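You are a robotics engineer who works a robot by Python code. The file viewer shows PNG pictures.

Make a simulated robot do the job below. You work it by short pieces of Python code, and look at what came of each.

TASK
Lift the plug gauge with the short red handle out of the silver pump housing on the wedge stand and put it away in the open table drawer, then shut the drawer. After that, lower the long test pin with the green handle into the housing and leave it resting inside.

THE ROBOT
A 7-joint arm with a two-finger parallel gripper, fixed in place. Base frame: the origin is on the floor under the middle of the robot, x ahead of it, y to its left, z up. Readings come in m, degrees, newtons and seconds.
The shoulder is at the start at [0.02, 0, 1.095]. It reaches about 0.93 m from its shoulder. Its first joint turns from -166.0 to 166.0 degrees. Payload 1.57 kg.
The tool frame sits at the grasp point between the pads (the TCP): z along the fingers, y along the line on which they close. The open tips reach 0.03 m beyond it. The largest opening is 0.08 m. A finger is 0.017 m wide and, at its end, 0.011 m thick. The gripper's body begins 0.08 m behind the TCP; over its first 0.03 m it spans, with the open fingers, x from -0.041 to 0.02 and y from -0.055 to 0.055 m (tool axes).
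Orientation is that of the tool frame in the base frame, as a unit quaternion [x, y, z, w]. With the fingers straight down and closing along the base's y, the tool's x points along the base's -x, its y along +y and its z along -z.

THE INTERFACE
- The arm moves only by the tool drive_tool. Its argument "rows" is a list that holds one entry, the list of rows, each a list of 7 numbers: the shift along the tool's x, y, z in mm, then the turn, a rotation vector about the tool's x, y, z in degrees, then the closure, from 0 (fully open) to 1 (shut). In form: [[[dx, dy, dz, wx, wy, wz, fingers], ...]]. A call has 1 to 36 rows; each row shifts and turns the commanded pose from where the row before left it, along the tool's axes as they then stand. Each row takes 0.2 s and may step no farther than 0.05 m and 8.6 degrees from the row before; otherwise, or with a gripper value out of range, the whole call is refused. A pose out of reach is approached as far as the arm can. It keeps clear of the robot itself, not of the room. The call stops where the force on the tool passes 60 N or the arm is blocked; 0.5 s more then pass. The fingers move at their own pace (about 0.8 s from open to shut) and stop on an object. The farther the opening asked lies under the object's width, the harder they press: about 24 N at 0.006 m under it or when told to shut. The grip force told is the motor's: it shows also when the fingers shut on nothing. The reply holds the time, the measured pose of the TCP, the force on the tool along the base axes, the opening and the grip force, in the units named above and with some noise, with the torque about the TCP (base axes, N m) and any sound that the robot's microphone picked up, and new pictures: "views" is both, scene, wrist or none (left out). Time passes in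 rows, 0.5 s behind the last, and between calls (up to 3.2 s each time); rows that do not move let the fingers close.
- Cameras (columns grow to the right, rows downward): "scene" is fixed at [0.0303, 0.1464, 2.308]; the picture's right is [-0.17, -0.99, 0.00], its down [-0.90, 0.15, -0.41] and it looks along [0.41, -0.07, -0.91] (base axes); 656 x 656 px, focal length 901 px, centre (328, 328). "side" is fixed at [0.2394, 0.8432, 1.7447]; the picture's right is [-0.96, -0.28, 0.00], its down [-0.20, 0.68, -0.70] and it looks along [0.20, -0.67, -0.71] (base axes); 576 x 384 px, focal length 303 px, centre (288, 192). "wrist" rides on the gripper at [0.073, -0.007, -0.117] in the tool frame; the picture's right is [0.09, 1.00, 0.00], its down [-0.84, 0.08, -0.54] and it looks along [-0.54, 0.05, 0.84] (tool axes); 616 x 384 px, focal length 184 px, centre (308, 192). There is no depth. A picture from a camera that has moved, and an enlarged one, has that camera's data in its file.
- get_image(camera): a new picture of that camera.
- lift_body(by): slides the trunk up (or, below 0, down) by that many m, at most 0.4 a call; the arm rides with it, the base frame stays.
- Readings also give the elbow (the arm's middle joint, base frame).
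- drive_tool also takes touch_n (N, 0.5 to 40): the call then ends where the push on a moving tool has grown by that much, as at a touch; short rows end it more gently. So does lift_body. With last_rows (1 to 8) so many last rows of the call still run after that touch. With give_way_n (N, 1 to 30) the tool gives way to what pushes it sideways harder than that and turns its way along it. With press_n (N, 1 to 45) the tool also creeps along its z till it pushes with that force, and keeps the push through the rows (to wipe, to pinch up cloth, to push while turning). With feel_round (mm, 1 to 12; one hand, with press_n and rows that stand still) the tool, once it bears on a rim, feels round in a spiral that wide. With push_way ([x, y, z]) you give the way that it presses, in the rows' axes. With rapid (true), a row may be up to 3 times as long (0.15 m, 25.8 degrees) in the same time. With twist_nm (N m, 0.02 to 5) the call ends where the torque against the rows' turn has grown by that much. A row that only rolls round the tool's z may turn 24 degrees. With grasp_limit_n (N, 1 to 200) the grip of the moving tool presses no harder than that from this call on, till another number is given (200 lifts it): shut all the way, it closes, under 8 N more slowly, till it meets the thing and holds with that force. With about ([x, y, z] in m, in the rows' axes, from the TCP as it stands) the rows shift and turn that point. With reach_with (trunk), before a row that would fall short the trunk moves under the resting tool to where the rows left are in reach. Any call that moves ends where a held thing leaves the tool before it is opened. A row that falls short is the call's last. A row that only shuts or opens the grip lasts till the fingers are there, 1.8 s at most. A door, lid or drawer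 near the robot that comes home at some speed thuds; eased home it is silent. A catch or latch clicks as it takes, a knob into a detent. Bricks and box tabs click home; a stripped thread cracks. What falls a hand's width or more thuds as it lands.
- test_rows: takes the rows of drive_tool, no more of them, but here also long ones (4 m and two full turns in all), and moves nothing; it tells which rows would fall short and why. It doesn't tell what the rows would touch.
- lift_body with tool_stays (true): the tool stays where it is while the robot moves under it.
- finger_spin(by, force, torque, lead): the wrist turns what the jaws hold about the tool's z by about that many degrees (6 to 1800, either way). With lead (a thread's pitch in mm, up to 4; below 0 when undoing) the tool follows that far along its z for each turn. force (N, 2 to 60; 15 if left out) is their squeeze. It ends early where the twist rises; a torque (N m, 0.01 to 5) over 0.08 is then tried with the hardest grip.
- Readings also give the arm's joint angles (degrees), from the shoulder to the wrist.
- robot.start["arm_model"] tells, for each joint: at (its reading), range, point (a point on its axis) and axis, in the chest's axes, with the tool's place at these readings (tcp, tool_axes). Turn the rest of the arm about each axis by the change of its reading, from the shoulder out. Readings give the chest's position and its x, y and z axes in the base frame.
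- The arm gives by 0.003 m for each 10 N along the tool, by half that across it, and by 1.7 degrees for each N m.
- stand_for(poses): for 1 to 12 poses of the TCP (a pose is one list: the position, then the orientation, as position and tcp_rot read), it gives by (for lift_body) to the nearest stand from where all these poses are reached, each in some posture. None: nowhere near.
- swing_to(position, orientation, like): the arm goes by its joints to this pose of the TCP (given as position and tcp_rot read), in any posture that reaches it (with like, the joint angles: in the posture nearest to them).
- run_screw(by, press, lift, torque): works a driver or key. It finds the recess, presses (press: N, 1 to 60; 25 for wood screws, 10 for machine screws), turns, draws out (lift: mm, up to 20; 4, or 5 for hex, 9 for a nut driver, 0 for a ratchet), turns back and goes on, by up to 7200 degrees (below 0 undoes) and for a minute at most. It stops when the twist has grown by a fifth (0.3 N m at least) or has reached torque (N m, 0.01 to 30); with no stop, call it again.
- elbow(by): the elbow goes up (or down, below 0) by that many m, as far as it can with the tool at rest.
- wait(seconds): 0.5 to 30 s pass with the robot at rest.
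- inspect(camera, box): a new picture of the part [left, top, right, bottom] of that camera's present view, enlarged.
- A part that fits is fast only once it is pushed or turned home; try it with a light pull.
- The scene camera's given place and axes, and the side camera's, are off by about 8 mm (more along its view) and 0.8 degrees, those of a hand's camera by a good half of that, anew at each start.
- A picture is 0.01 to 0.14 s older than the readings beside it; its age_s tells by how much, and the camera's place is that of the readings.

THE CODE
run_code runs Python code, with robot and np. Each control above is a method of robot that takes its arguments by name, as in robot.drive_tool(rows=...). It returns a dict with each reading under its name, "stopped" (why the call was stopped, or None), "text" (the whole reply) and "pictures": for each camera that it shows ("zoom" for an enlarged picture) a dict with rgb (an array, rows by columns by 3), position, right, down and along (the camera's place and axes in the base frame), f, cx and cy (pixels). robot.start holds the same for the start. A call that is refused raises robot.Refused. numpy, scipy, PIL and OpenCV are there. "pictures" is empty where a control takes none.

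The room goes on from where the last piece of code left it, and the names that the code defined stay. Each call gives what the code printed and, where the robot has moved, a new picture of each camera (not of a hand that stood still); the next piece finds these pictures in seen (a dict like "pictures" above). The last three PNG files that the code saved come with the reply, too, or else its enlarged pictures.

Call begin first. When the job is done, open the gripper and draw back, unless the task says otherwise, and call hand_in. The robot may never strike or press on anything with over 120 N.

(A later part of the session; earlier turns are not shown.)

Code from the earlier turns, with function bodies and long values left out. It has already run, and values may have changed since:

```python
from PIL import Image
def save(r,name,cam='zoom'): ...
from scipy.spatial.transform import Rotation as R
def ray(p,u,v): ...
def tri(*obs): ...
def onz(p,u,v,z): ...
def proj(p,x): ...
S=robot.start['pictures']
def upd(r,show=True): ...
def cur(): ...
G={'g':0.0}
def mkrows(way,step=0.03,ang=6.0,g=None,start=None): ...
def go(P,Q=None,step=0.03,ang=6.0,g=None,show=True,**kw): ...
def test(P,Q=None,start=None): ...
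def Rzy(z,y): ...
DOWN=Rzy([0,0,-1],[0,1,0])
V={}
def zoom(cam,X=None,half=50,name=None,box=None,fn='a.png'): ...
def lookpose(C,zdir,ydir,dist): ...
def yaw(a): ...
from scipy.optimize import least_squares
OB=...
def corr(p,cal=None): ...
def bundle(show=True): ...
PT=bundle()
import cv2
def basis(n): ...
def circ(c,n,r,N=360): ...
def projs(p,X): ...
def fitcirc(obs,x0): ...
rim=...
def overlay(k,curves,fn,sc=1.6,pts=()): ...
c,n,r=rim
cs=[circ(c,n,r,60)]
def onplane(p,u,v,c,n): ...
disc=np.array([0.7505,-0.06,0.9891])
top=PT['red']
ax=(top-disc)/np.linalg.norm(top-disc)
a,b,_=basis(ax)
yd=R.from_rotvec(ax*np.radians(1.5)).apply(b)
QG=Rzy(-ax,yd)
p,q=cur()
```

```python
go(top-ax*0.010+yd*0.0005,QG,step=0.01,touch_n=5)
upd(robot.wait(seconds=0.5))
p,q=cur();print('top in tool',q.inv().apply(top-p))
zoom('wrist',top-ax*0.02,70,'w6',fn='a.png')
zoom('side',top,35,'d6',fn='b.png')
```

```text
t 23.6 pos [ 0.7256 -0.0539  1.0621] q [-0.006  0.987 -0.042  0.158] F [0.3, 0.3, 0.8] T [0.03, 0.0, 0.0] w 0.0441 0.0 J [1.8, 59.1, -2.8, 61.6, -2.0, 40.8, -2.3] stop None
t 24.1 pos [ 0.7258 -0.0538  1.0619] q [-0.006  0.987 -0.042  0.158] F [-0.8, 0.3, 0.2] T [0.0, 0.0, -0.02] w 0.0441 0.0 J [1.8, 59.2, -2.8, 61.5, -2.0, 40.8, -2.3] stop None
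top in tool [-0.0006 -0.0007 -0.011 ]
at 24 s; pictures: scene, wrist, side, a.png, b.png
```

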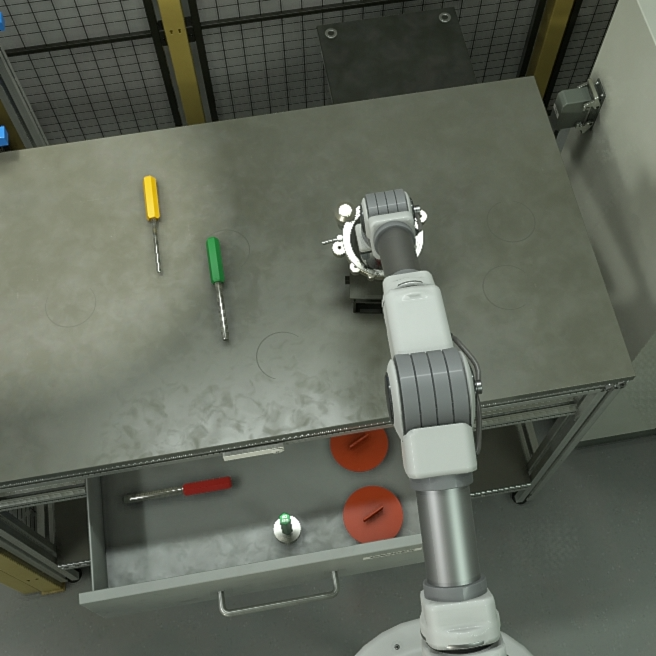

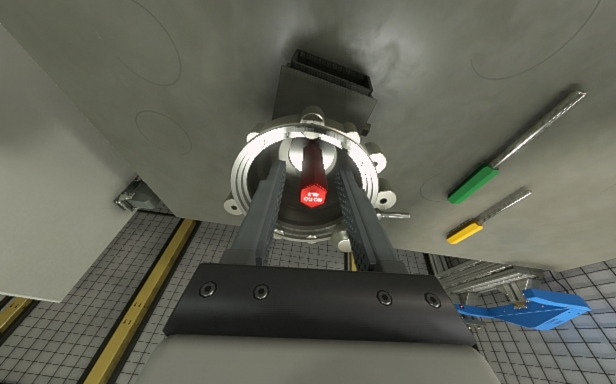

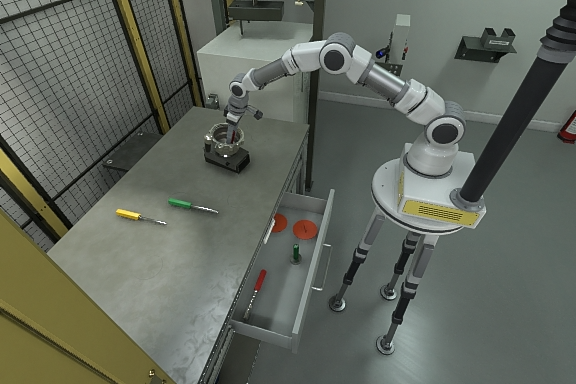

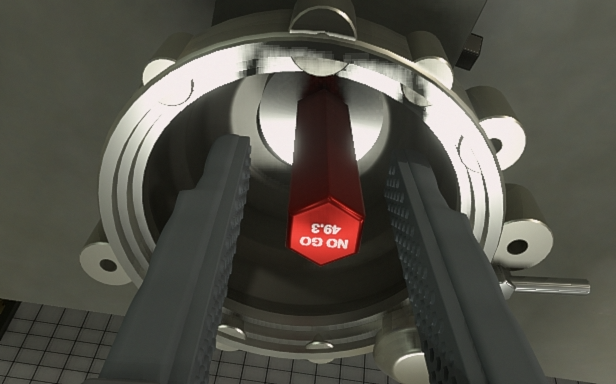

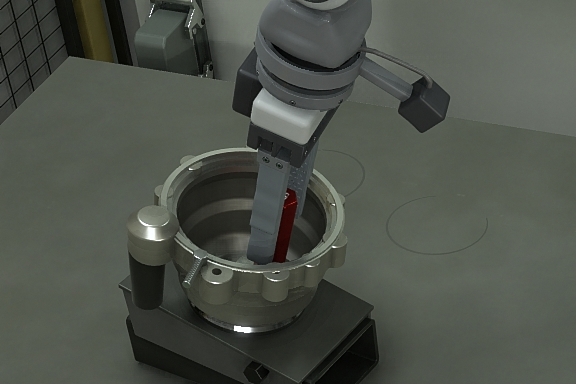

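```python
def rel(d=(0,0,0),w=(0,0,0),n=1,g=None,show=True,**kw):
    if g is not None: G['g']=g
    row=[float(x)/n for x in list(d)+list(w)]+[G['g']]
    r=upd(robot.drive_tool(rows=[[row]*n],**kw),show)
    if r['stopped']: print(r['text'])
    return r
rel((0,1.8,0))
r=rel(g=1.0,n=7,grasp_limit_n=15)
r=rel(g=1.0,n=4,grasp_limit_n=200)
zoom('wrist',top-ax*0.02,70,'w7',fn='a.png')
```

```text
t 24.7 pos [ 0.7256 -0.0515  1.0629] q [-0.006  0.987 -0.042  0.158] F [0.9, -0.4, -0.9] T [0.0, 0.01, 0.01] w 0.0441 0.0 J [1.6, 59.2, -2.9, 61.5, -2.0, 40.9, -2.1] stop None
t 27.0 pos [ 0.7257 -0.0518  1.0628] q [-0.006  0.987 -0.042  0.158] F [0.2, -0.2, -0.1] T [0.02, 0.0, -0.02] w 0.0229 14.6 J [1.6, 59.2, -2.9, 61.4, -2.0, 40.9, -2.0] stop None
t 27.9 pos [ 0.7257 -0.0518  1.0628] q [-0.006  0.987 -0.042  0.158] F [0.5, 0.4, 0.5] T [0.0, 0.02, -0.02] w 0.0225 23.5 J [1.6, 59.2, -2.9, 61.4, -2.0, 40.9, -2.1] stop None
at 28 s; pictures: scene, wrist, side, a.png
```

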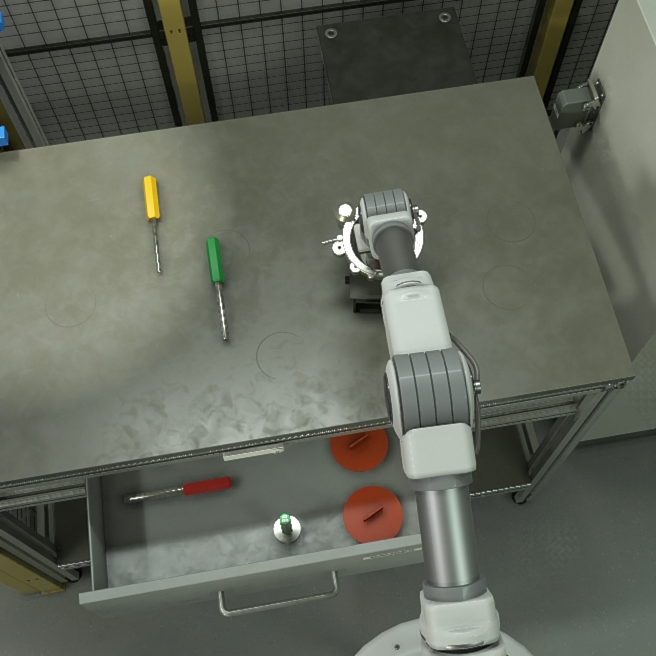

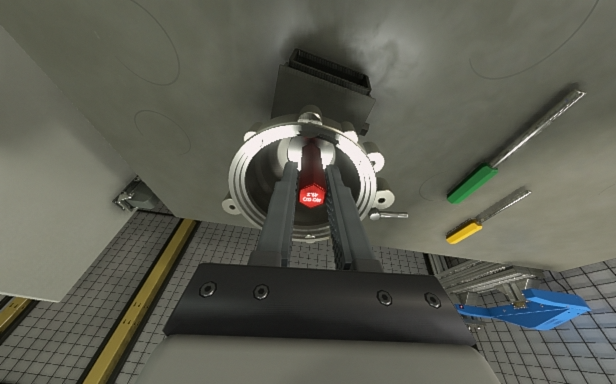

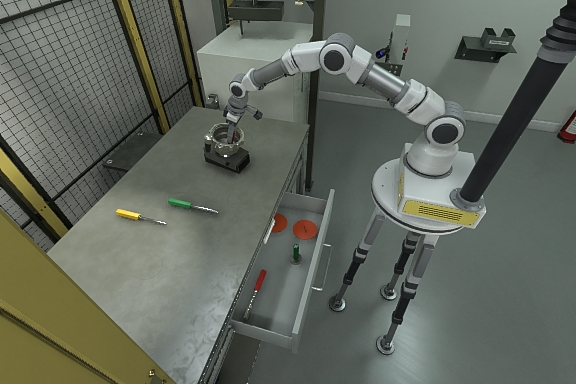

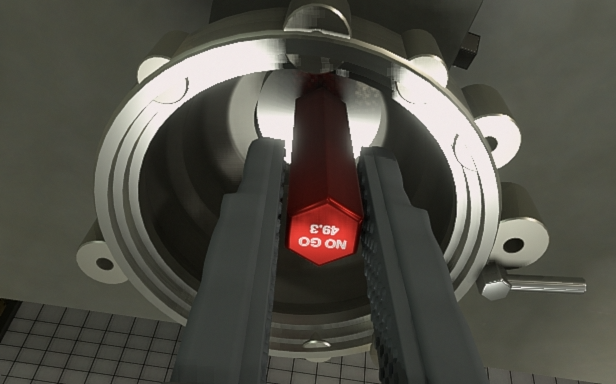

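```python
p,q=cur();pg0=p.copy();qg0=q
up=np.array([-0.1,0.02,1]);up/=np.linalg.norm(up)
go(p+up*0.02,q,step=0.004,touch_n=10)
upd(robot.wait(seconds=1))
zoom('wrist',cur()[0]-ax*0.01,70,'w8',fn='a.png')
zoom('side',top,35,'d6',fn='b.png')
```

```text
t 29.4 pos [ 0.7256 -0.0508  1.082 ] q [-0.006  0.987 -0.042  0.157] F [-0.2, 0.0, -3.3] T [0.02, 0.04, -0.01] w 0.0225 24.3 J [1.6, 57.3, -2.8, 61.6, -2.0, 42.8, -2.2] stop None
t 30.4 pos [ 0.7256 -0.0508  1.0817] q [-0.006  0.987 -0.042  0.157] F [-0.4, -0.4, -3.3] T [0.0, 0.07, 0.02] w 0.0225 24.2 J [1.6, 57.3, -2.8, 61.6, -2.0, 42.7, -2.2] stop None
at 30 s; pictures: scene, wrist, side, a.png, b.png
```

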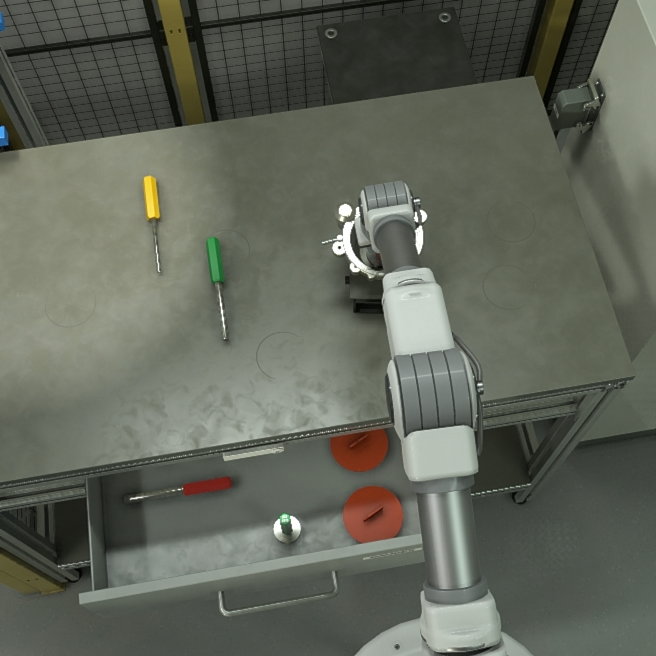

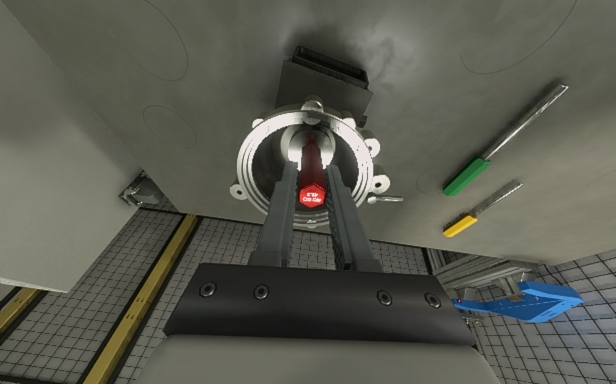

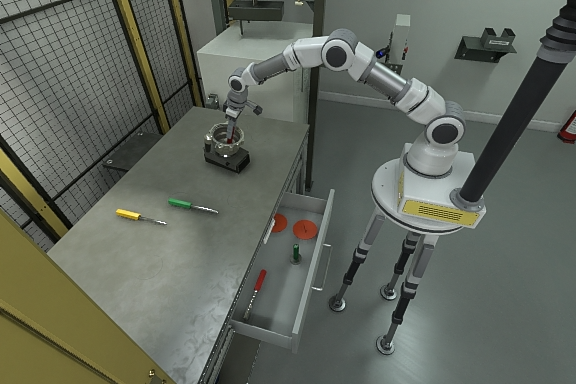

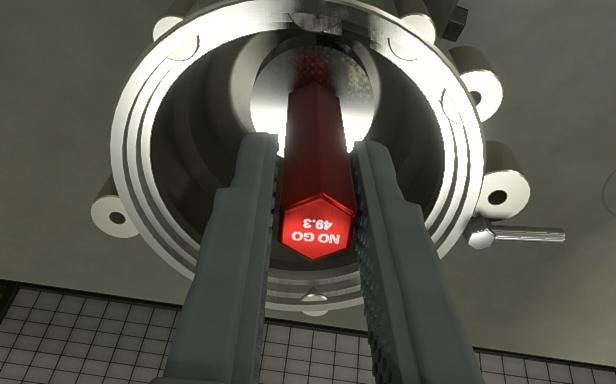

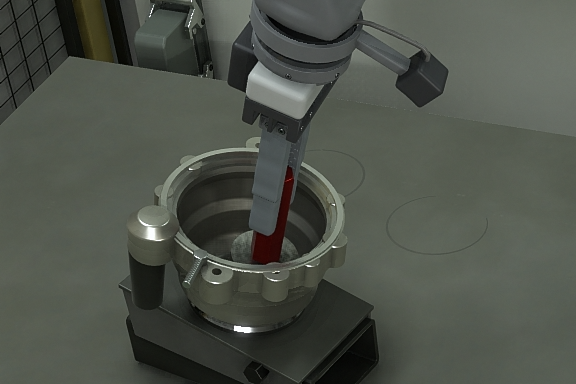

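```python
p,q=cur()
r=go(p+np.array([-0.005,0,0.125]),q,step=0.005,touch_n=6)
if not r['stopped']:
    go([0.64,-0.02,1.21],DOWN,step=0.015,ang=3)
upd(robot.wait(seconds=1))
p,q=cur()
zoom('wrist',p+[0,0,-0.03],60,'w9',fn='a.png')
zoom('side',p+[0,0,-0.03],32,'d7',fn='b.png')
zoom('scene',box=[315,190,440,315],name='s4',fn='c.png')
```

```text
t 36.1 pos [ 0.7202 -0.0529  1.2069] q [-0.006  0.987 -0.042  0.157] F [0.1, -0.2, -3.2] T [0.03, 0.06, -0.03] w 0.0225 23.3 J [1.9, 48.7, -2.6, 56.6, -1.9, 56.4, -3.2] stop None
t 38.0 pos [ 0.6389 -0.0194  1.2108] q [-0.002  1.     0.003  0.001] F [0.4, 0.1, -2.9] T [0.04, -0.01, 0.0] w 0.0225 23.9 J [1.5, 45.5, -0.7, 59.8, 0.8, 74.5, -2.5] stop None
t 39.0 pos [ 0.6394 -0.0196  1.2104] q [-0.002  1.     0.003  0.001] F [0.2, -0.7, -3.1] T [-0.04, 0.0, 0.01] w 0.0225 24.1 J [1.6, 45.6, -0.6, 59.7, 0.8, 74.5, -2.5] stop None
at 39 s; pictures: scene, wrist, side, a.png, b.png, c.png
```

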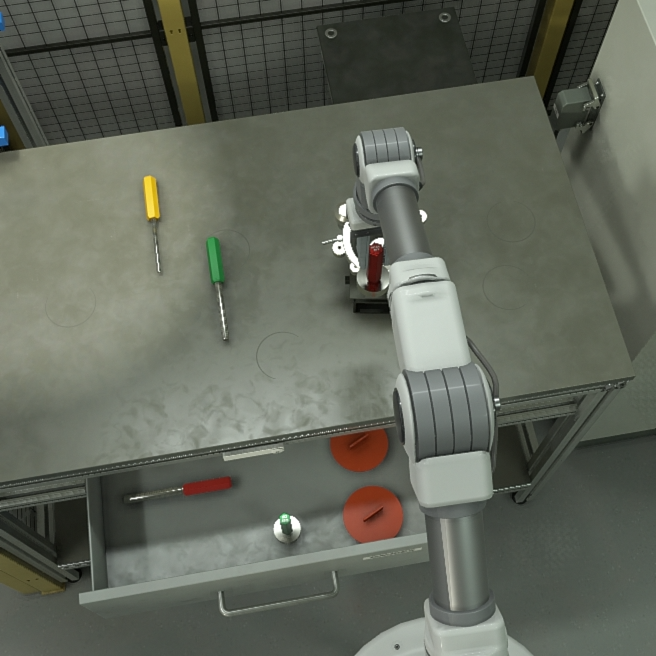

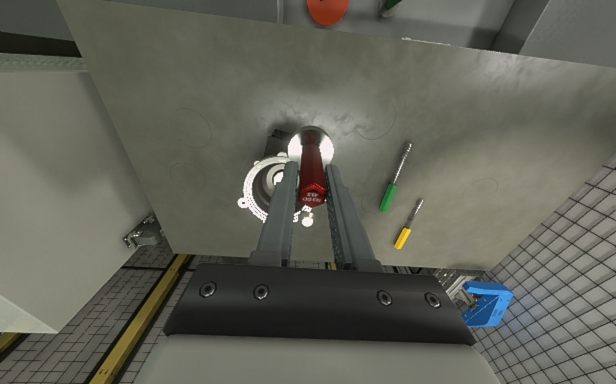

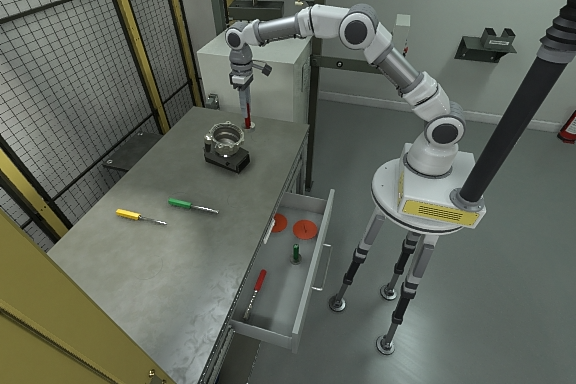

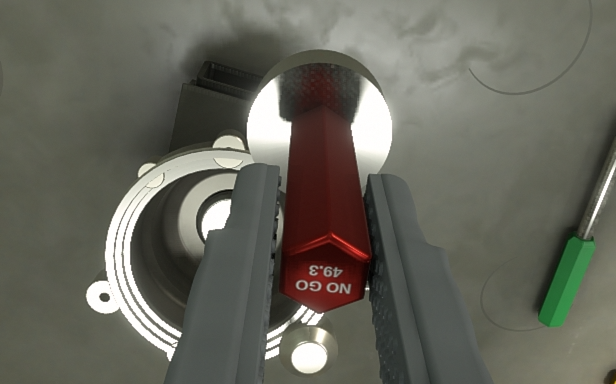

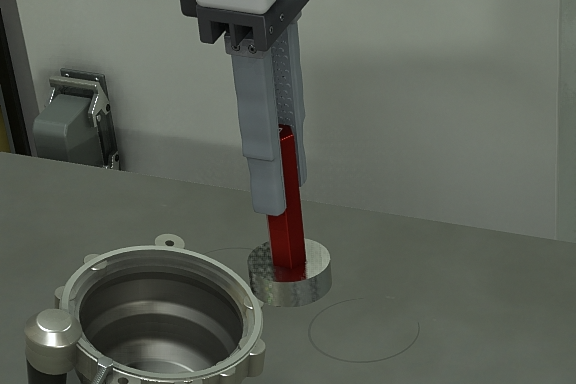

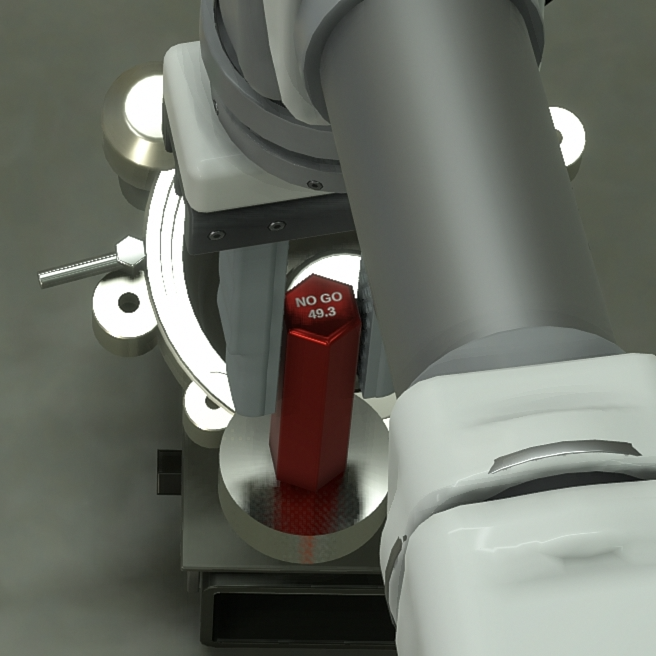

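```python
p,q=cur()
t1,e1=tri((corr(V['w9']),325,277),(corr(V['s4']),321,305),(corr(V['d7']),277,130))
t2,e2=tri((corr(V['w9']),319.5,130),(corr(V['s4']),305,460),(corr(V['d7']),290,260))
t3,e3=tri((corr(V['d7']),290,285),(corr(V['s4']),304,487))
print(t1-p,e1,t2-p,e2,t3-p,e3)
print(test([0.43,0.29,1.08],DOWN))
go([0.55,0.15,1.15],DOWN,step=0.02)
go([0.44,0.29,1.08],DOWN,step=0.02)
upd(robot.wait(seconds=0.5))
zoom('scene',box=[315,190,440,315],name='s5',fn='a.png')
zoom('wrist',box=[150,0,470,200],name='w10',fn='b.png')
zoom('side',box=[200,170,380,360],name='d8',fn='c.png')
```

```text
[-0.0011 -0.0007  0.0117] [0.0011 0.0005 0.0015] [-0.0014 -0.0002 -0.0743] [0.0002 0.0005 0.0005] [ 0.0001 -0.0006 -0.0927] [0. 0.]
every row is in reach
t 41.5 pos [0.5491 0.15   1.1467] q [-0.002  1.    -0.002  0.001] F [-0.8, 0.0, -3.3] T [-0.02, -0.02, 0.03] w 0.0225 23.6 J [-15.7, 37.4, 0.3, 85.6, -0.7, 56.9, 16.1] stop None
t 44.2 pos [0.4416 0.292  1.0821] q [ 0.003  1.    -0.002 -0.003] F [0.6, -0.2, -2.7] T [-0.04, -0.01, 0.03] w 0.0225 23.6 J [-33.7, 38.2, 1.3, 97.0, -1.2, 45.0, 35.8] stop None
t 44.7 pos [0.4417 0.2918 1.0823] q [ 0.003  1.    -0.002 -0.003] F [-0.4, 0.0, -2.1] T [0.01, 0.0, -0.01] w 0.0225 24.7 J [-33.7, 38.2, 1.3, 97.0, -1.2, 45.1, 35.8] stop None
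at 45 s; pictures: scene, wrist, side, a.png, b.png, c.png
```

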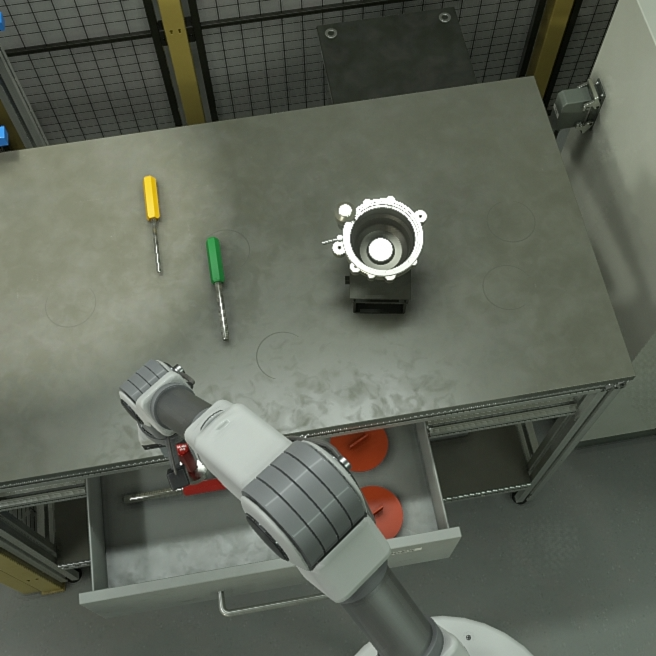

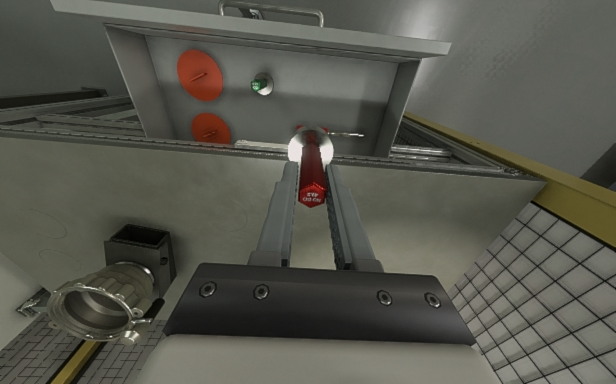

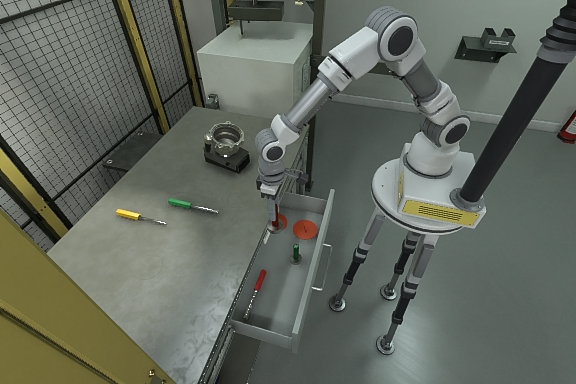

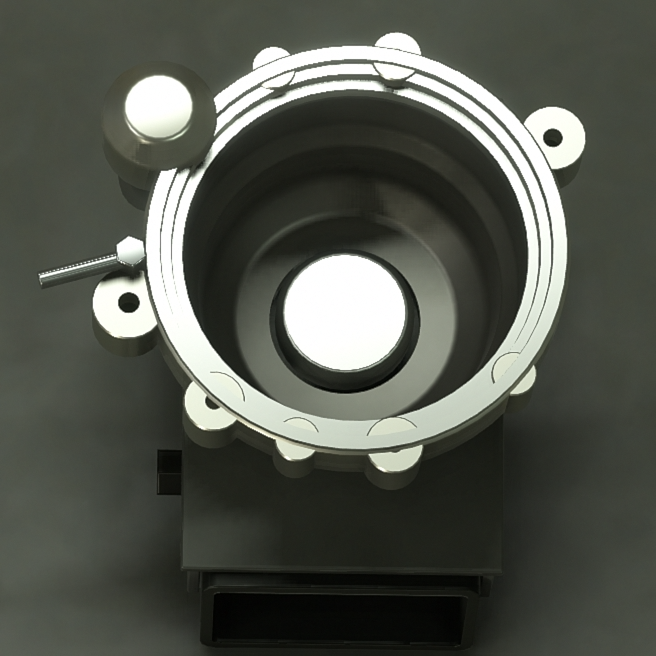

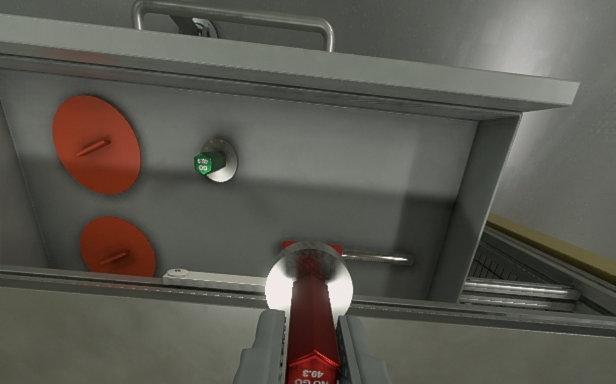

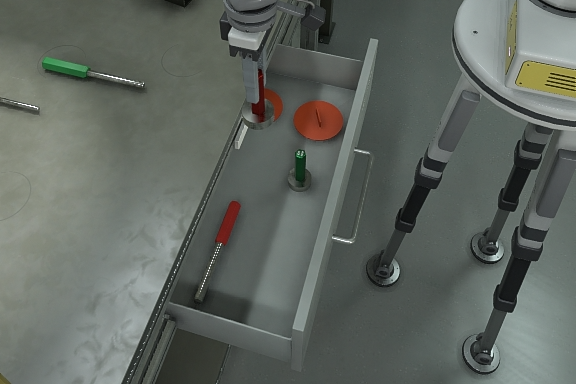

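```python
OB['GO']['w10']=(203,164);OB['rtip']['w10']=(412,260);OB['piv']['w10']=(178,273)
OB['fo']=dict(w10=(579,82),z3=(18,563),d8=(303,333))
OB['fi']=dict(w10=(572,103),z3=(17,550),d8=(292,330))
OB['GOd']=dict(w10=(218,160),s3=(260,354),d3=(300,247))
PT=bundle()
print('hL',tri((corr(V['w10']),326,24),(corr(V['z3']),267,582),(corr(V['d8']),351,241)))
print('hR',tri((corr(V['w10']),141,7),(corr(V['z3']),460,545),(corr(V['d8']),372,155)))
print('hLroot',tri((corr(V['z3']),260,548),(corr(V['d8']),334,238)))
print('catch end',tri((corr(V['s3']),71,129),(corr(V['d3']),184,182)),tri((corr(V['s3']),74,151),(corr(V['d3']),190,196)))
sc=dict(S['scene'],cam='scene');sd=dict(S['side'],cam='side')
print('table corner', tri((corr(sc),633,378),(corr(sd),309,125)), tri((corr(sc),534,76),(corr(sd),193,107)))
print('edge',[onz(corr(V['w10']),u,v,0.9) for u,v in [(50,289),(230,304),(450,322),(600,334)]])
print('floor corner',tri((corr(V['w10']),478,122),(corr(V['z3']),66,535)))
```

```text
wrist [-3.717  -0.2502 -1.2509] [-0.2043  0.038   0.0763]
scene [ 1.112  -3.8436 -4.3196] [ 0.4851 -0.2916  0.4301]
side [-1.2283 -0.893   5.3799] [-0.0286  0.2483  0.1506]
red [ 0.723  -0.0536  1.0725] [0.704  0.5905 1.7341]
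lugR [ 0.7759 -0.1275  1.059 ] [1.0624 0.8362 1.8796]
lugL [0.7483 0.0108 1.0466] [0.7485 0.644  1.788 ]
knob [ 0.8016 -0.0084  1.0693] [0.8976 0.691  1.8267]
barb [0.7606 0.0082 1.0562] [0.8704 0.6727 1.8551]
gtip [0.6813 0.2192 0.9127] [1.088  1.1001 2.4425]
gneck [0.7928 0.2189 0.9119] [1.1955 1.0859 2.5209]
ytip [0.8317 0.3189 0.9121] [1.7277 1.2987 3.0007]
GO [0.4009 0.1699 0.7442] [1.4799 1.4575 3.6027]
rtip [0.5079 0.4587 0.6564] [2.1561 1.9249 4.8039]
piv [0.4896 0.1636 0.853 ] [1.331  1.1939 3.0849]
fo [0.3072 0.5144 0.8098] [1.7882 2.0967 3.4548]
fi [0.3212 0.5152 0.8092] [1.7769 2.0867 3.4841]
GOd [0.4005 0.1694 0.6613] [1.6696 1.6204 4.0565]
cost 10.737051040591075 64
hL (array([0.2679, 0.2963, 0.6992]), array([0.0027, 0.0012, 0.0028]))
hR (array([0.2686, 0.1023, 0.6977]), array([0.002 , 0.0013, 0.0014]))
hLroot (array([0.3014, 0.3001, 0.699 ]), array([0.0001, 0.0001]))
catch end (array([0.4996, 0.2517, 0.8572]), array([0.0004, 0.0004])) (array([0.4934, 0.253 , 0.8377]), array([0.0002, 0.0002]))
table corner (array([ 0.5005, -0.4474,  0.8961]), array([0.0029, 0.0029])) (array([ 1.1593, -0.4592,  0.8859]), array([0.0008, 0.0008]))
edge [array([0.499 , 0.0656, 0.9   ]), array([0.4995, 0.2243, 0.9   ]), array([0.4999, 0.4287, 0.9   ]), array([0.4999, 0.5748, 0.9   ])]
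floor corner (array([0.3394, 0.481 , 0.7177]), array([0.0082, 0.0082]))
at 45 s; pictures: none, as the robot has not moved
```

```python
print(test([0.412,0.31,0.735],DOWN))
go([0.412,0.31,1.02],DOWN,step=0.02)
go([0.412,0.31,0.88],DOWN,step=0.02)
go([0.412,0.31,0.775],DOWN,step=0.005,touch_n=5)
upd(robot.wait(seconds=0.5))
zoom('side',[0.41,0.31,0.78],55,'d9',fn='a.png')
```

```text
every row is in reach
t 45.9 pos [0.4125 0.3083 1.0206] q [0.    1.    0.002 0.005] F [-0.8, 0.0, -3.6] T [-0.01, 0.02, -0.01] w 0.0225 24.0 J [-37.5, 43.4, 1.1, 101.2, -1.5, 35.0, 39.3] stop None
t 48.0 pos [0.4108 0.3096 0.8796] q [-0.001  1.     0.003 -0.001] F [-0.6, -0.2, -4.1] T [-0.03, -0.01, 0.02] w 0.0225 23.7 J [-37.7, 62.0, 0.8, 94.9, -1.2, 23.0, 39.0] stop None
t 52.7 pos [0.412  0.3105 0.7735] q [-0.001  1.    -0.002 -0.002] F [-0.5, -0.5, -3.0] T [0.02, -0.03, 0.0] w 0.0225 24.0 J [-38.3, 77.3, 0.3, 83.8, -0.9, 19.2, 39.1] stop None
t 53.2 pos [0.4122 0.3106 0.7739] q [-0.001  1.    -0.002 -0.002] F [0.0, -1.0, -3.6] T [-0.01, 0.0, 0.0] w 0.0225 23.7 J [-38.3, 77.3, 0.3, 83.8, -0.9, 19.2, 39.1] stop None
at 53 s; pictures: scene, wrist, side, a.png
```

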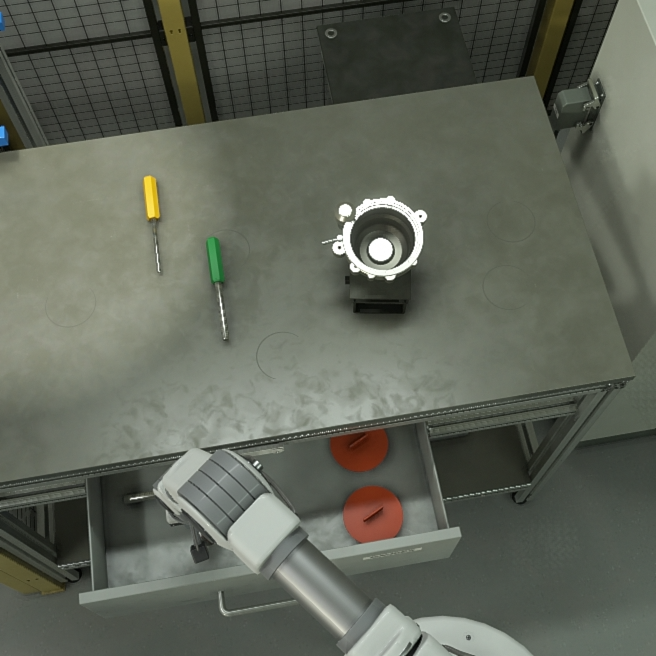

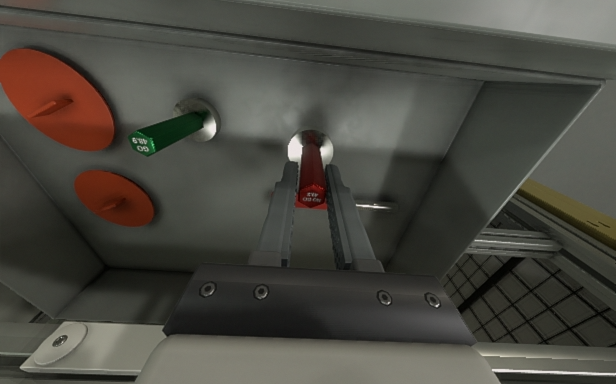

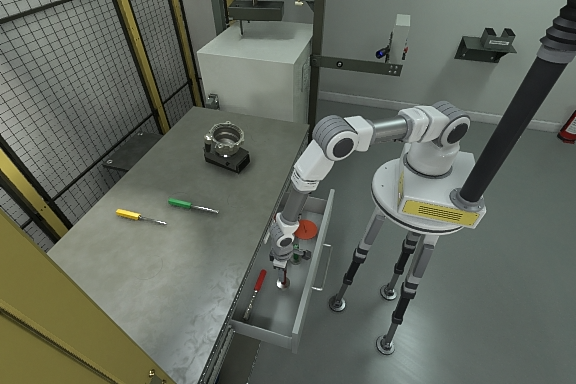

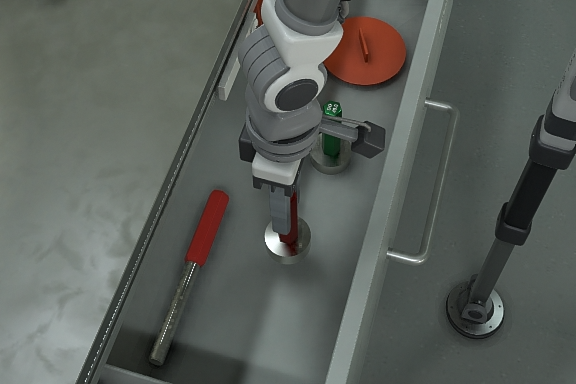

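```python
go([0.412,0.31,0.752],DOWN,step=0.004,touch_n=3)
r=go([0.412,0.31,0.724],DOWN,step=0.0012,touch_n=3)
upd(robot.wait(seconds=1))
zoom('side',[0.41,0.31,0.72],40,'d9',fn='a.png')
```

```text
t 54.8 pos [0.4107 0.3105 0.7502] q [ 0.003  1.    -0.001  0.003] F [0.9, -0.3, -4.3] T [0.02, -0.02, 0.0] w 0.0225 23.6 J [-38.7, 80.6, -0.2, 81.1, -0.6, 18.2, 39.6] stop None
t 58.7 pos [0.4143 0.3097 0.7353] q [-0.001  1.    -0.002 -0.002] F [-0.5, -0.6, -3.6] T [-0.02, -0.05, 0.03] w 0.0225 23.7 J [-38.1, 83.4, 0.2, 77.9, -0.8, 18.9, 38.8] stop stopped in row 17: the force on the tool changed by as much as was asked; the commanded pose now lies on the row's line, as far along as the tool got
time: 58.7
position: [0.4143, 0.3097, 0.7353]
tcp_rot: [-0.001, 1.0, -0.002, -0.002]
wrist_force: [-0.5, -0.6, -3.6]
ft_torque: [-0.02, -0.05, 0.03]
grip_width: 0.0225
grip_force: 23.7
joint angles: [-38.1, 83.4, 0.2, 77.9, -0.8, 18.9, 38.8]
elbow: [0.3033, 0.2243, 1.2692]
joints allow a turn about the tool's z of: [180.0, -250.0]
trunk travel left (down, up): [-0.444, 0.036]
chest position: [-0.0004, 0.0003, 1.2655]
chest axes: [[1.0, 0.0, -0.0002], [0.0, 1.0, -0.0001], [0.0002, 0.0001, 1.0]]
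stopped in row 17: the force on the tool changed by as much as was asked; the commanded pose now lies on the row's line, as far along as the tool got
t 59.7 pos [0.4142 0.3098 0.7353] q [-0.001  1.    -0.002 -0.002] F [0.0, -0.1, -3.0] T [0.0, -0.01, -0.02] w 0.0225 24.1 J [-38.1, 83.4, 0.2, 77.9, -0.8, 18.9, 38.8] stop None
at 60 s; pictures: scene, wrist, side, a.png
```

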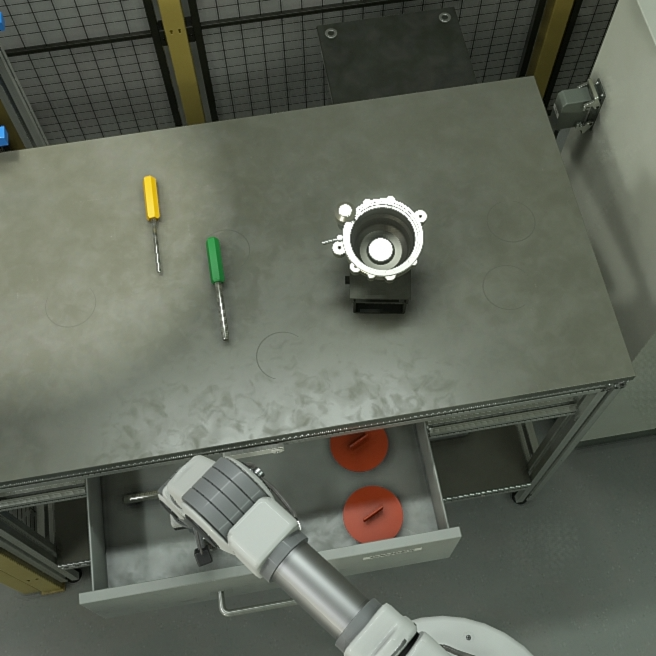

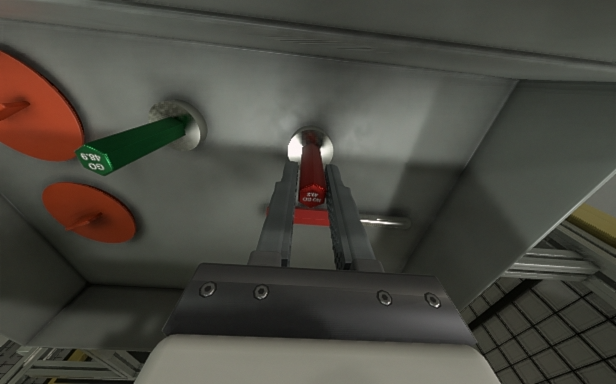

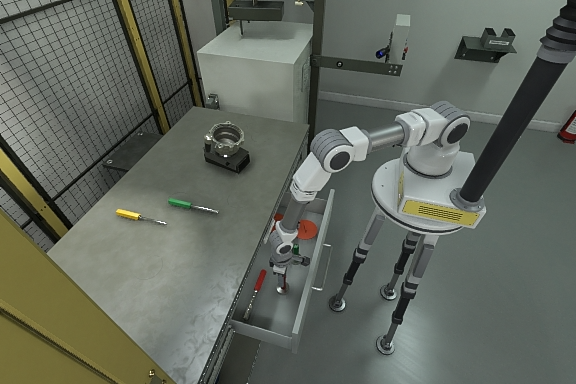

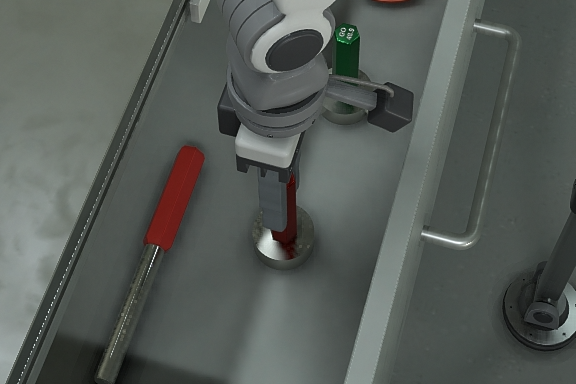

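```python
for i in range(16):
    rel((0,0,0.5),show=False)
    r=upd(robot.wait(seconds=0.8),False);print(r['position'],r['wrist_force'],r['ft_torque'])
    if r['wrist_force'][2]>-0.3: break
```

```text
[0.4142, 0.3098, 0.7353] [0.1, 0.0, -3.8] [0.02, 0.01, 0.0]
[0.4142, 0.3098, 0.7353] [-0.5, -0.3, -1.4] [-0.02, -0.03, -0.05]
[0.4142, 0.3097, 0.7353] [-0.4, -0.7, 0.2] [0.02, -0.02, -0.01]
at 63 s; pictures: scene, wrist, side
```

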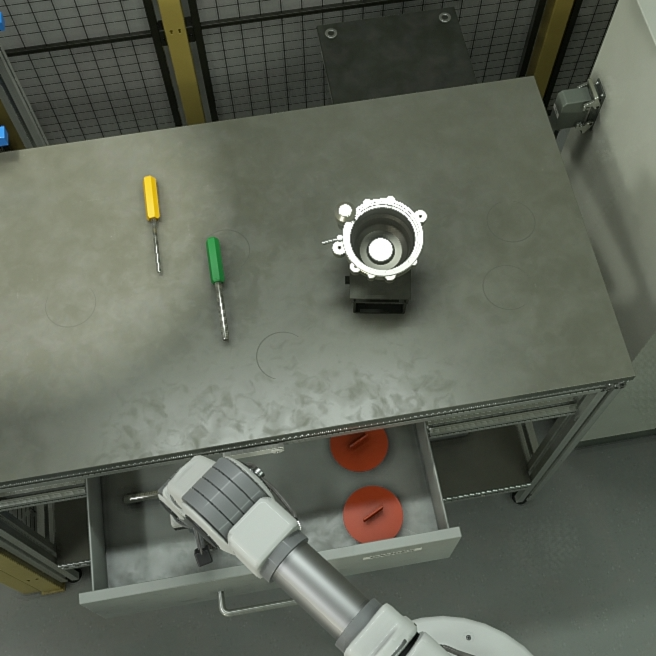

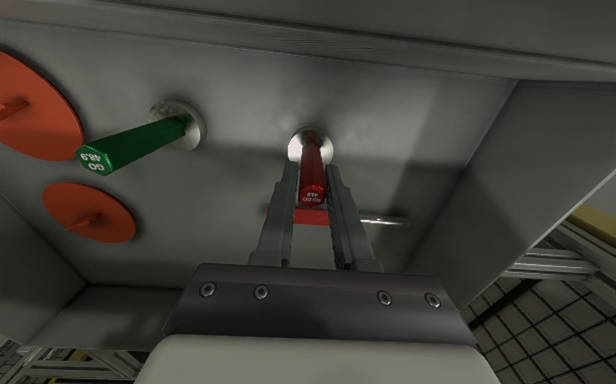

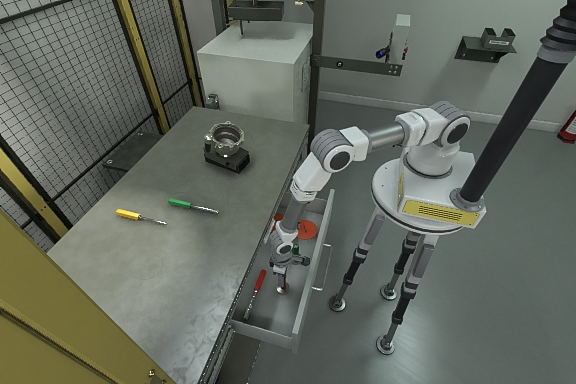

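```python
rel(g=0.3,n=5)
go([0.412,0.31,0.82],DOWN,step=0.01)
go([0.412,0.31,0.98],DOWN,step=0.025)
upd(robot.wait(seconds=0.5))
zoom('side',[0.41,0.25,0.72],60,'d10',fn='a.png')
zoom('wrist',box=[130,0,490,225],name='w11',fn='b.png')
```

```text
t 64.6 pos [0.4135 0.3102 0.7331] q [-0.001  1.    -0.002 -0.001] F [0.1, -0.7, -0.2] T [0.01, 0.0, 0.0] w 0.0556 0.1 J [-38.1, 83.6, 0.2, 77.8, -0.8, 18.8, 38.8] stop None
t 66.8 pos [0.4132 0.309  0.8215] q [-0.001  1.     0.003  0.   ] F [0.1, 1.2, -0.1] T [0.0, -0.01, 0.0] w 0.0556 0.1 J [-37.7, 70.2, 0.5, 89.8, -0.5, 19.8, 38.3] stop None
t 68.6 pos [0.4116 0.3105 0.9799] q [-0.001  1.    -0.001  0.   ] F [-0.2, -0.6, -0.1] T [0.02, 0.01, -0.01] w 0.0556 0.0 J [-38.5, 48.7, 0.0, 99.8, -0.1, 31.6, 38.5] stop None
t 69.1 pos [0.412  0.3107 0.9796] q [-0.001  1.    -0.001  0.   ] F [0.2, -0.8, 0.0] T [0.01, 0.02, -0.01] w 0.0556 0.1 J [-38.5, 48.7, 0.0, 99.7, -0.1, 31.7, 38.4] stop None
at 69 s; pictures: scene, wrist, side, a.png, b.png
```

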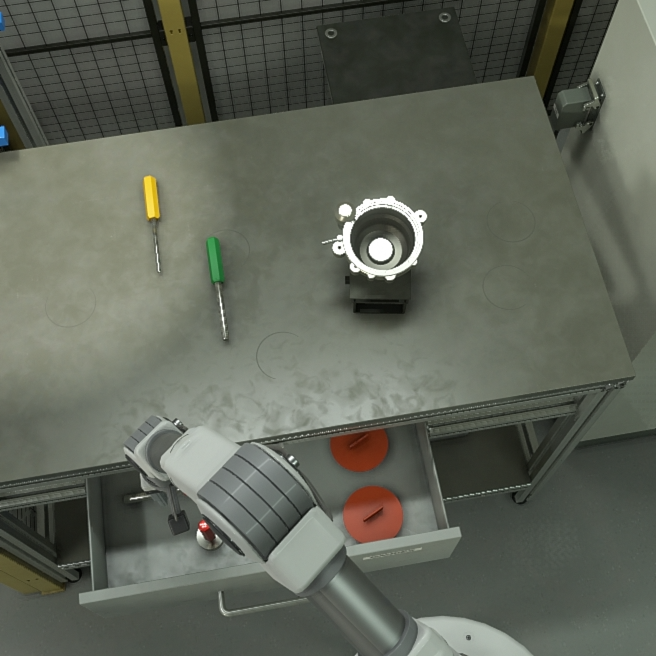

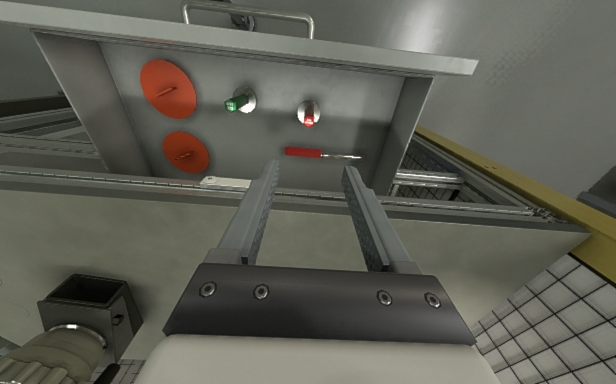

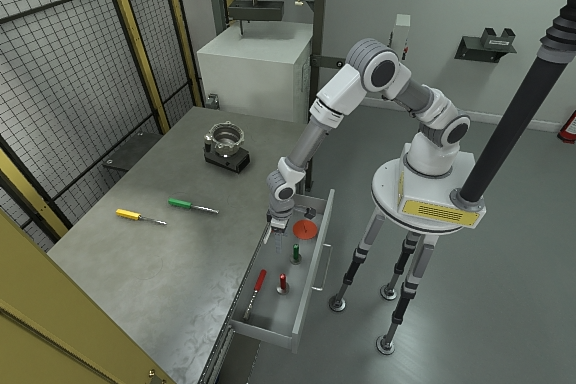

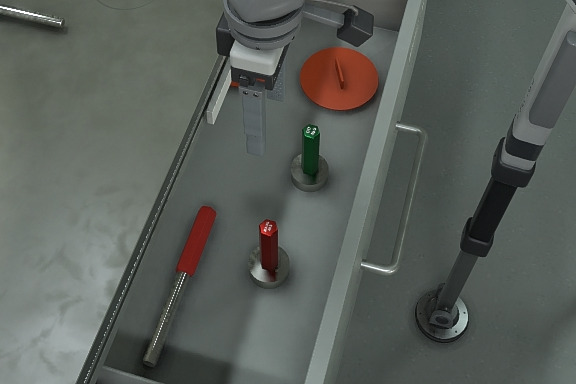

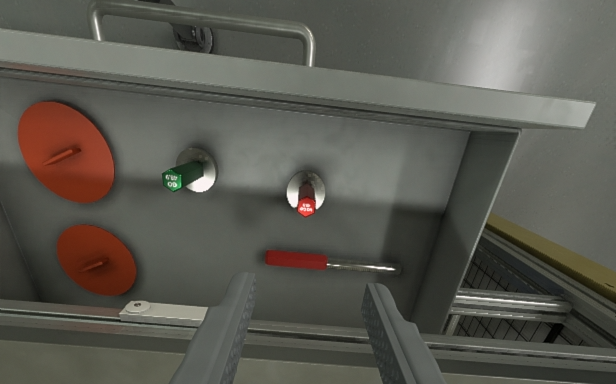

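```python
print('hL',tri((corr(V['w11']),300,30),(corr(V['z3']),275,583),(corr(V['d10']),394,262)))
print('hR',tri((corr(V['w11']),103,6),(corr(V['z3']),452,549),(corr(V['d10']),425,135)))
print('feet',[onz(corr(sd),u,v,0.0) for u,v in [(338,303),(385,345),(388,291)]])
def tilt(t,yw=0): return R.from_euler('z',yw,degrees=True)*Rzy([np.sin(np.radians(t)),0,-np.cos(np.radians(t))],[0,1,0])
for t in [15,22,30]:
    Q=tilt(t)
    way=[([0.30,0.28,0.98],DOWN),([0.22,0.25,0.88],Q),([0.225,0.24,0.71],Q),([0.49,0.24,0.71],Q)]
    rows=mkrows(way,0.04,8)
    print(t,len(rows),robot.test_rows(rows=[rows])['text'])
```

```text
hL (array([0.2668, 0.2888, 0.7012]), array([0.0003, 0.0022, 0.0021]))
hR (array([0.2666, 0.1098, 0.7043]), array([0.002 , 0.0007, 0.0017]))
feet [array([ 0.1758, -0.0083,  0.    ]), array([-0.1068,  0.1533,  0.    ]), array([-0.1053, -0.1687,  0.    ])]
15 19 every row is in reach
22 19 every row is in reach
30 19 every row is in reach
at 69 s; pictures: scene, wrist, side
```

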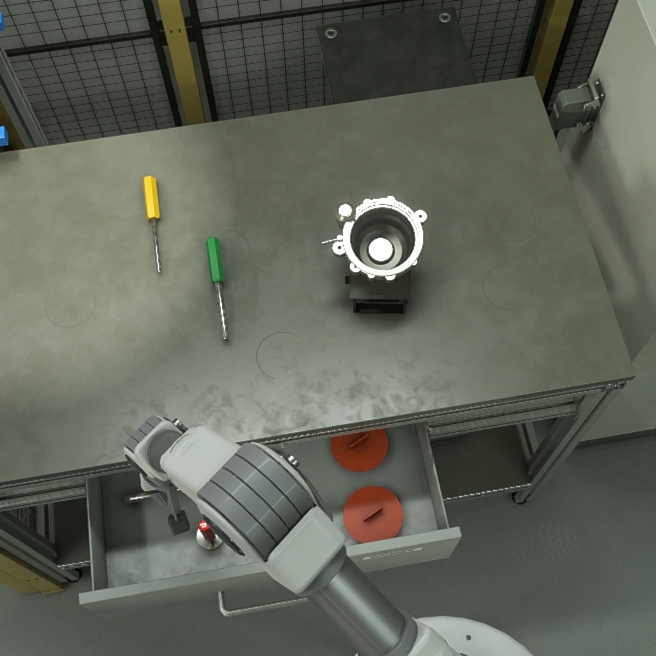

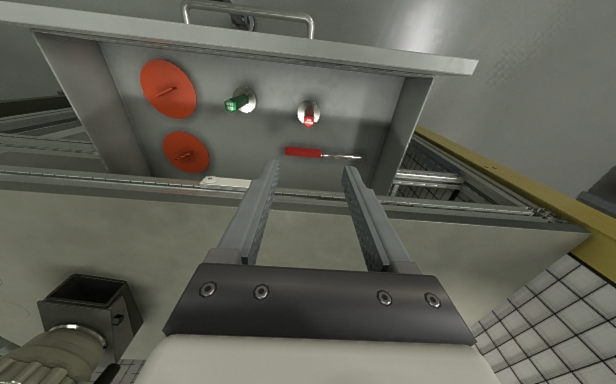

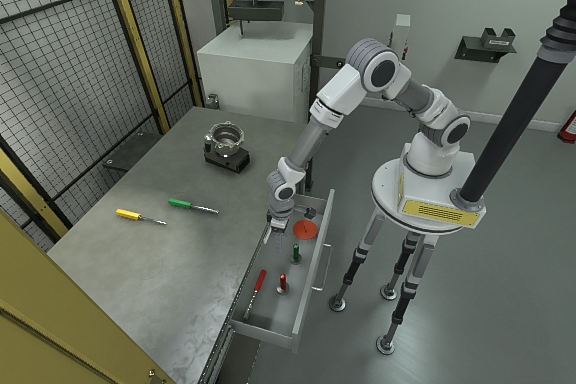

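```python
Q=tilt(22)
go([0.30,0.28,0.95],DOWN,step=0.02,g=0.95)
go([0.225,0.25,0.87],Q,step=0.015,ang=3)
upd(robot.wait(seconds=0.5))
```

```text
t 70.7 pos [0.2991 0.281  0.9513] q [ 0.003  1.    -0.001  0.001] F [-0.1, 0.4, 0.4] T [-0.01, -0.02, 0.0] w 0.0037 0.0 J [-46.0, 44.6, -0.8, 121.0, 1.7, 14.4, 44.2] stop None
t 72.7 pos [0.2247 0.2498 0.8676] q [0.001 0.981 0.001 0.192] F [0.1, -0.1, 0.3] T [-0.01, -0.02, -0.02] w 0.0037 0.1 J [-81.4, 62.0, -15.6, 134.6, 19.4, -23.0, 56.3] stop None
t 73.2 pos [0.225  0.2497 0.8675] q [0.    0.982 0.001 0.191] F [0.6, 0.2, 0.0] T [-0.01, 0.0, 0.0] w 0.0037 0.0 J [-81.4, 62.0, -15.6, 134.6, 19.4, -22.9, 56.3] stop None
at 73 s; pictures: scene, wrist, side
```

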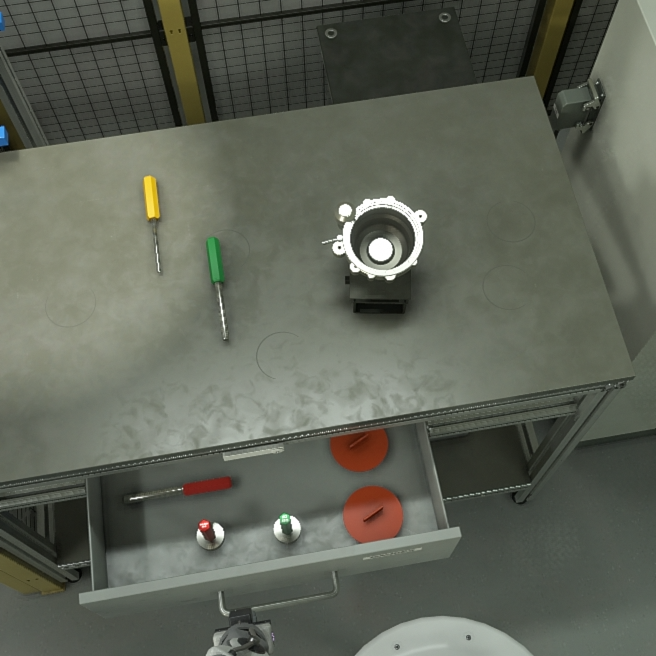

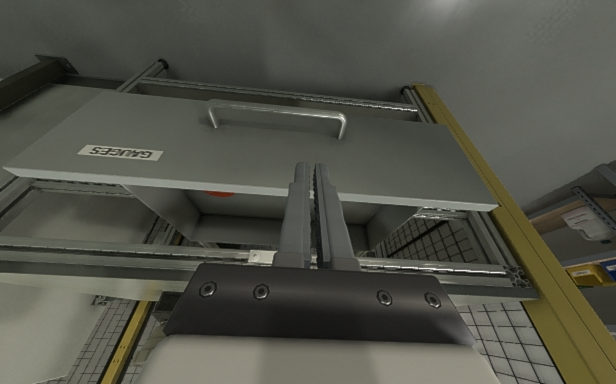

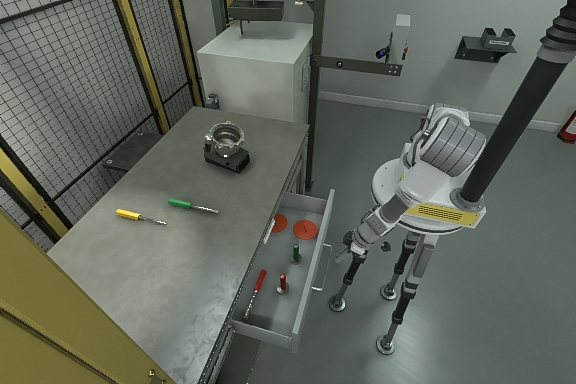

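```python
zoom('wrist',box=[180,70,400,207],name='w12',fn=None)
go([0.222,0.24,0.706],Q,step=0.005,touch_n=6)
upd(robot.wait(seconds=0.5))
zoom('wrist',box=[150,90,470,290],name='w13',fn='a.png')
zoom('side',cur()[0]+[0,0,0.05],50,'d11',fn='b.png')
hb=np.array([[0.267,y,0.701] for y in np.arange(0.11,0.29,0.005)])
overlay('w13',[hb],'a.png');overlay('w12',[hb],'c.png')
```

```text
t 80.2 pos [0.2196 0.2396 0.7082] q [0.    0.982 0.    0.191] F [0.4, 0.8, 0.1] T [-0.03, -0.03, -0.01] w 0.0037 0.0 J [-79.2, 88.6, -11.3, 114.6, 21.5, -29.2, 60.1] stop None
t 80.7 pos [0.2196 0.2395 0.7082] q [0.    0.982 0.001 0.191] F [0.1, -0.1, 0.0] T [-0.05, 0.0, 0.0] w 0.0037 0.1 J [-79.2, 88.7, -11.3, 114.6, 21.5, -29.2, 60.1] stop None
at 81 s; pictures: scene, wrist, side, b.png, a.png, c.png
```

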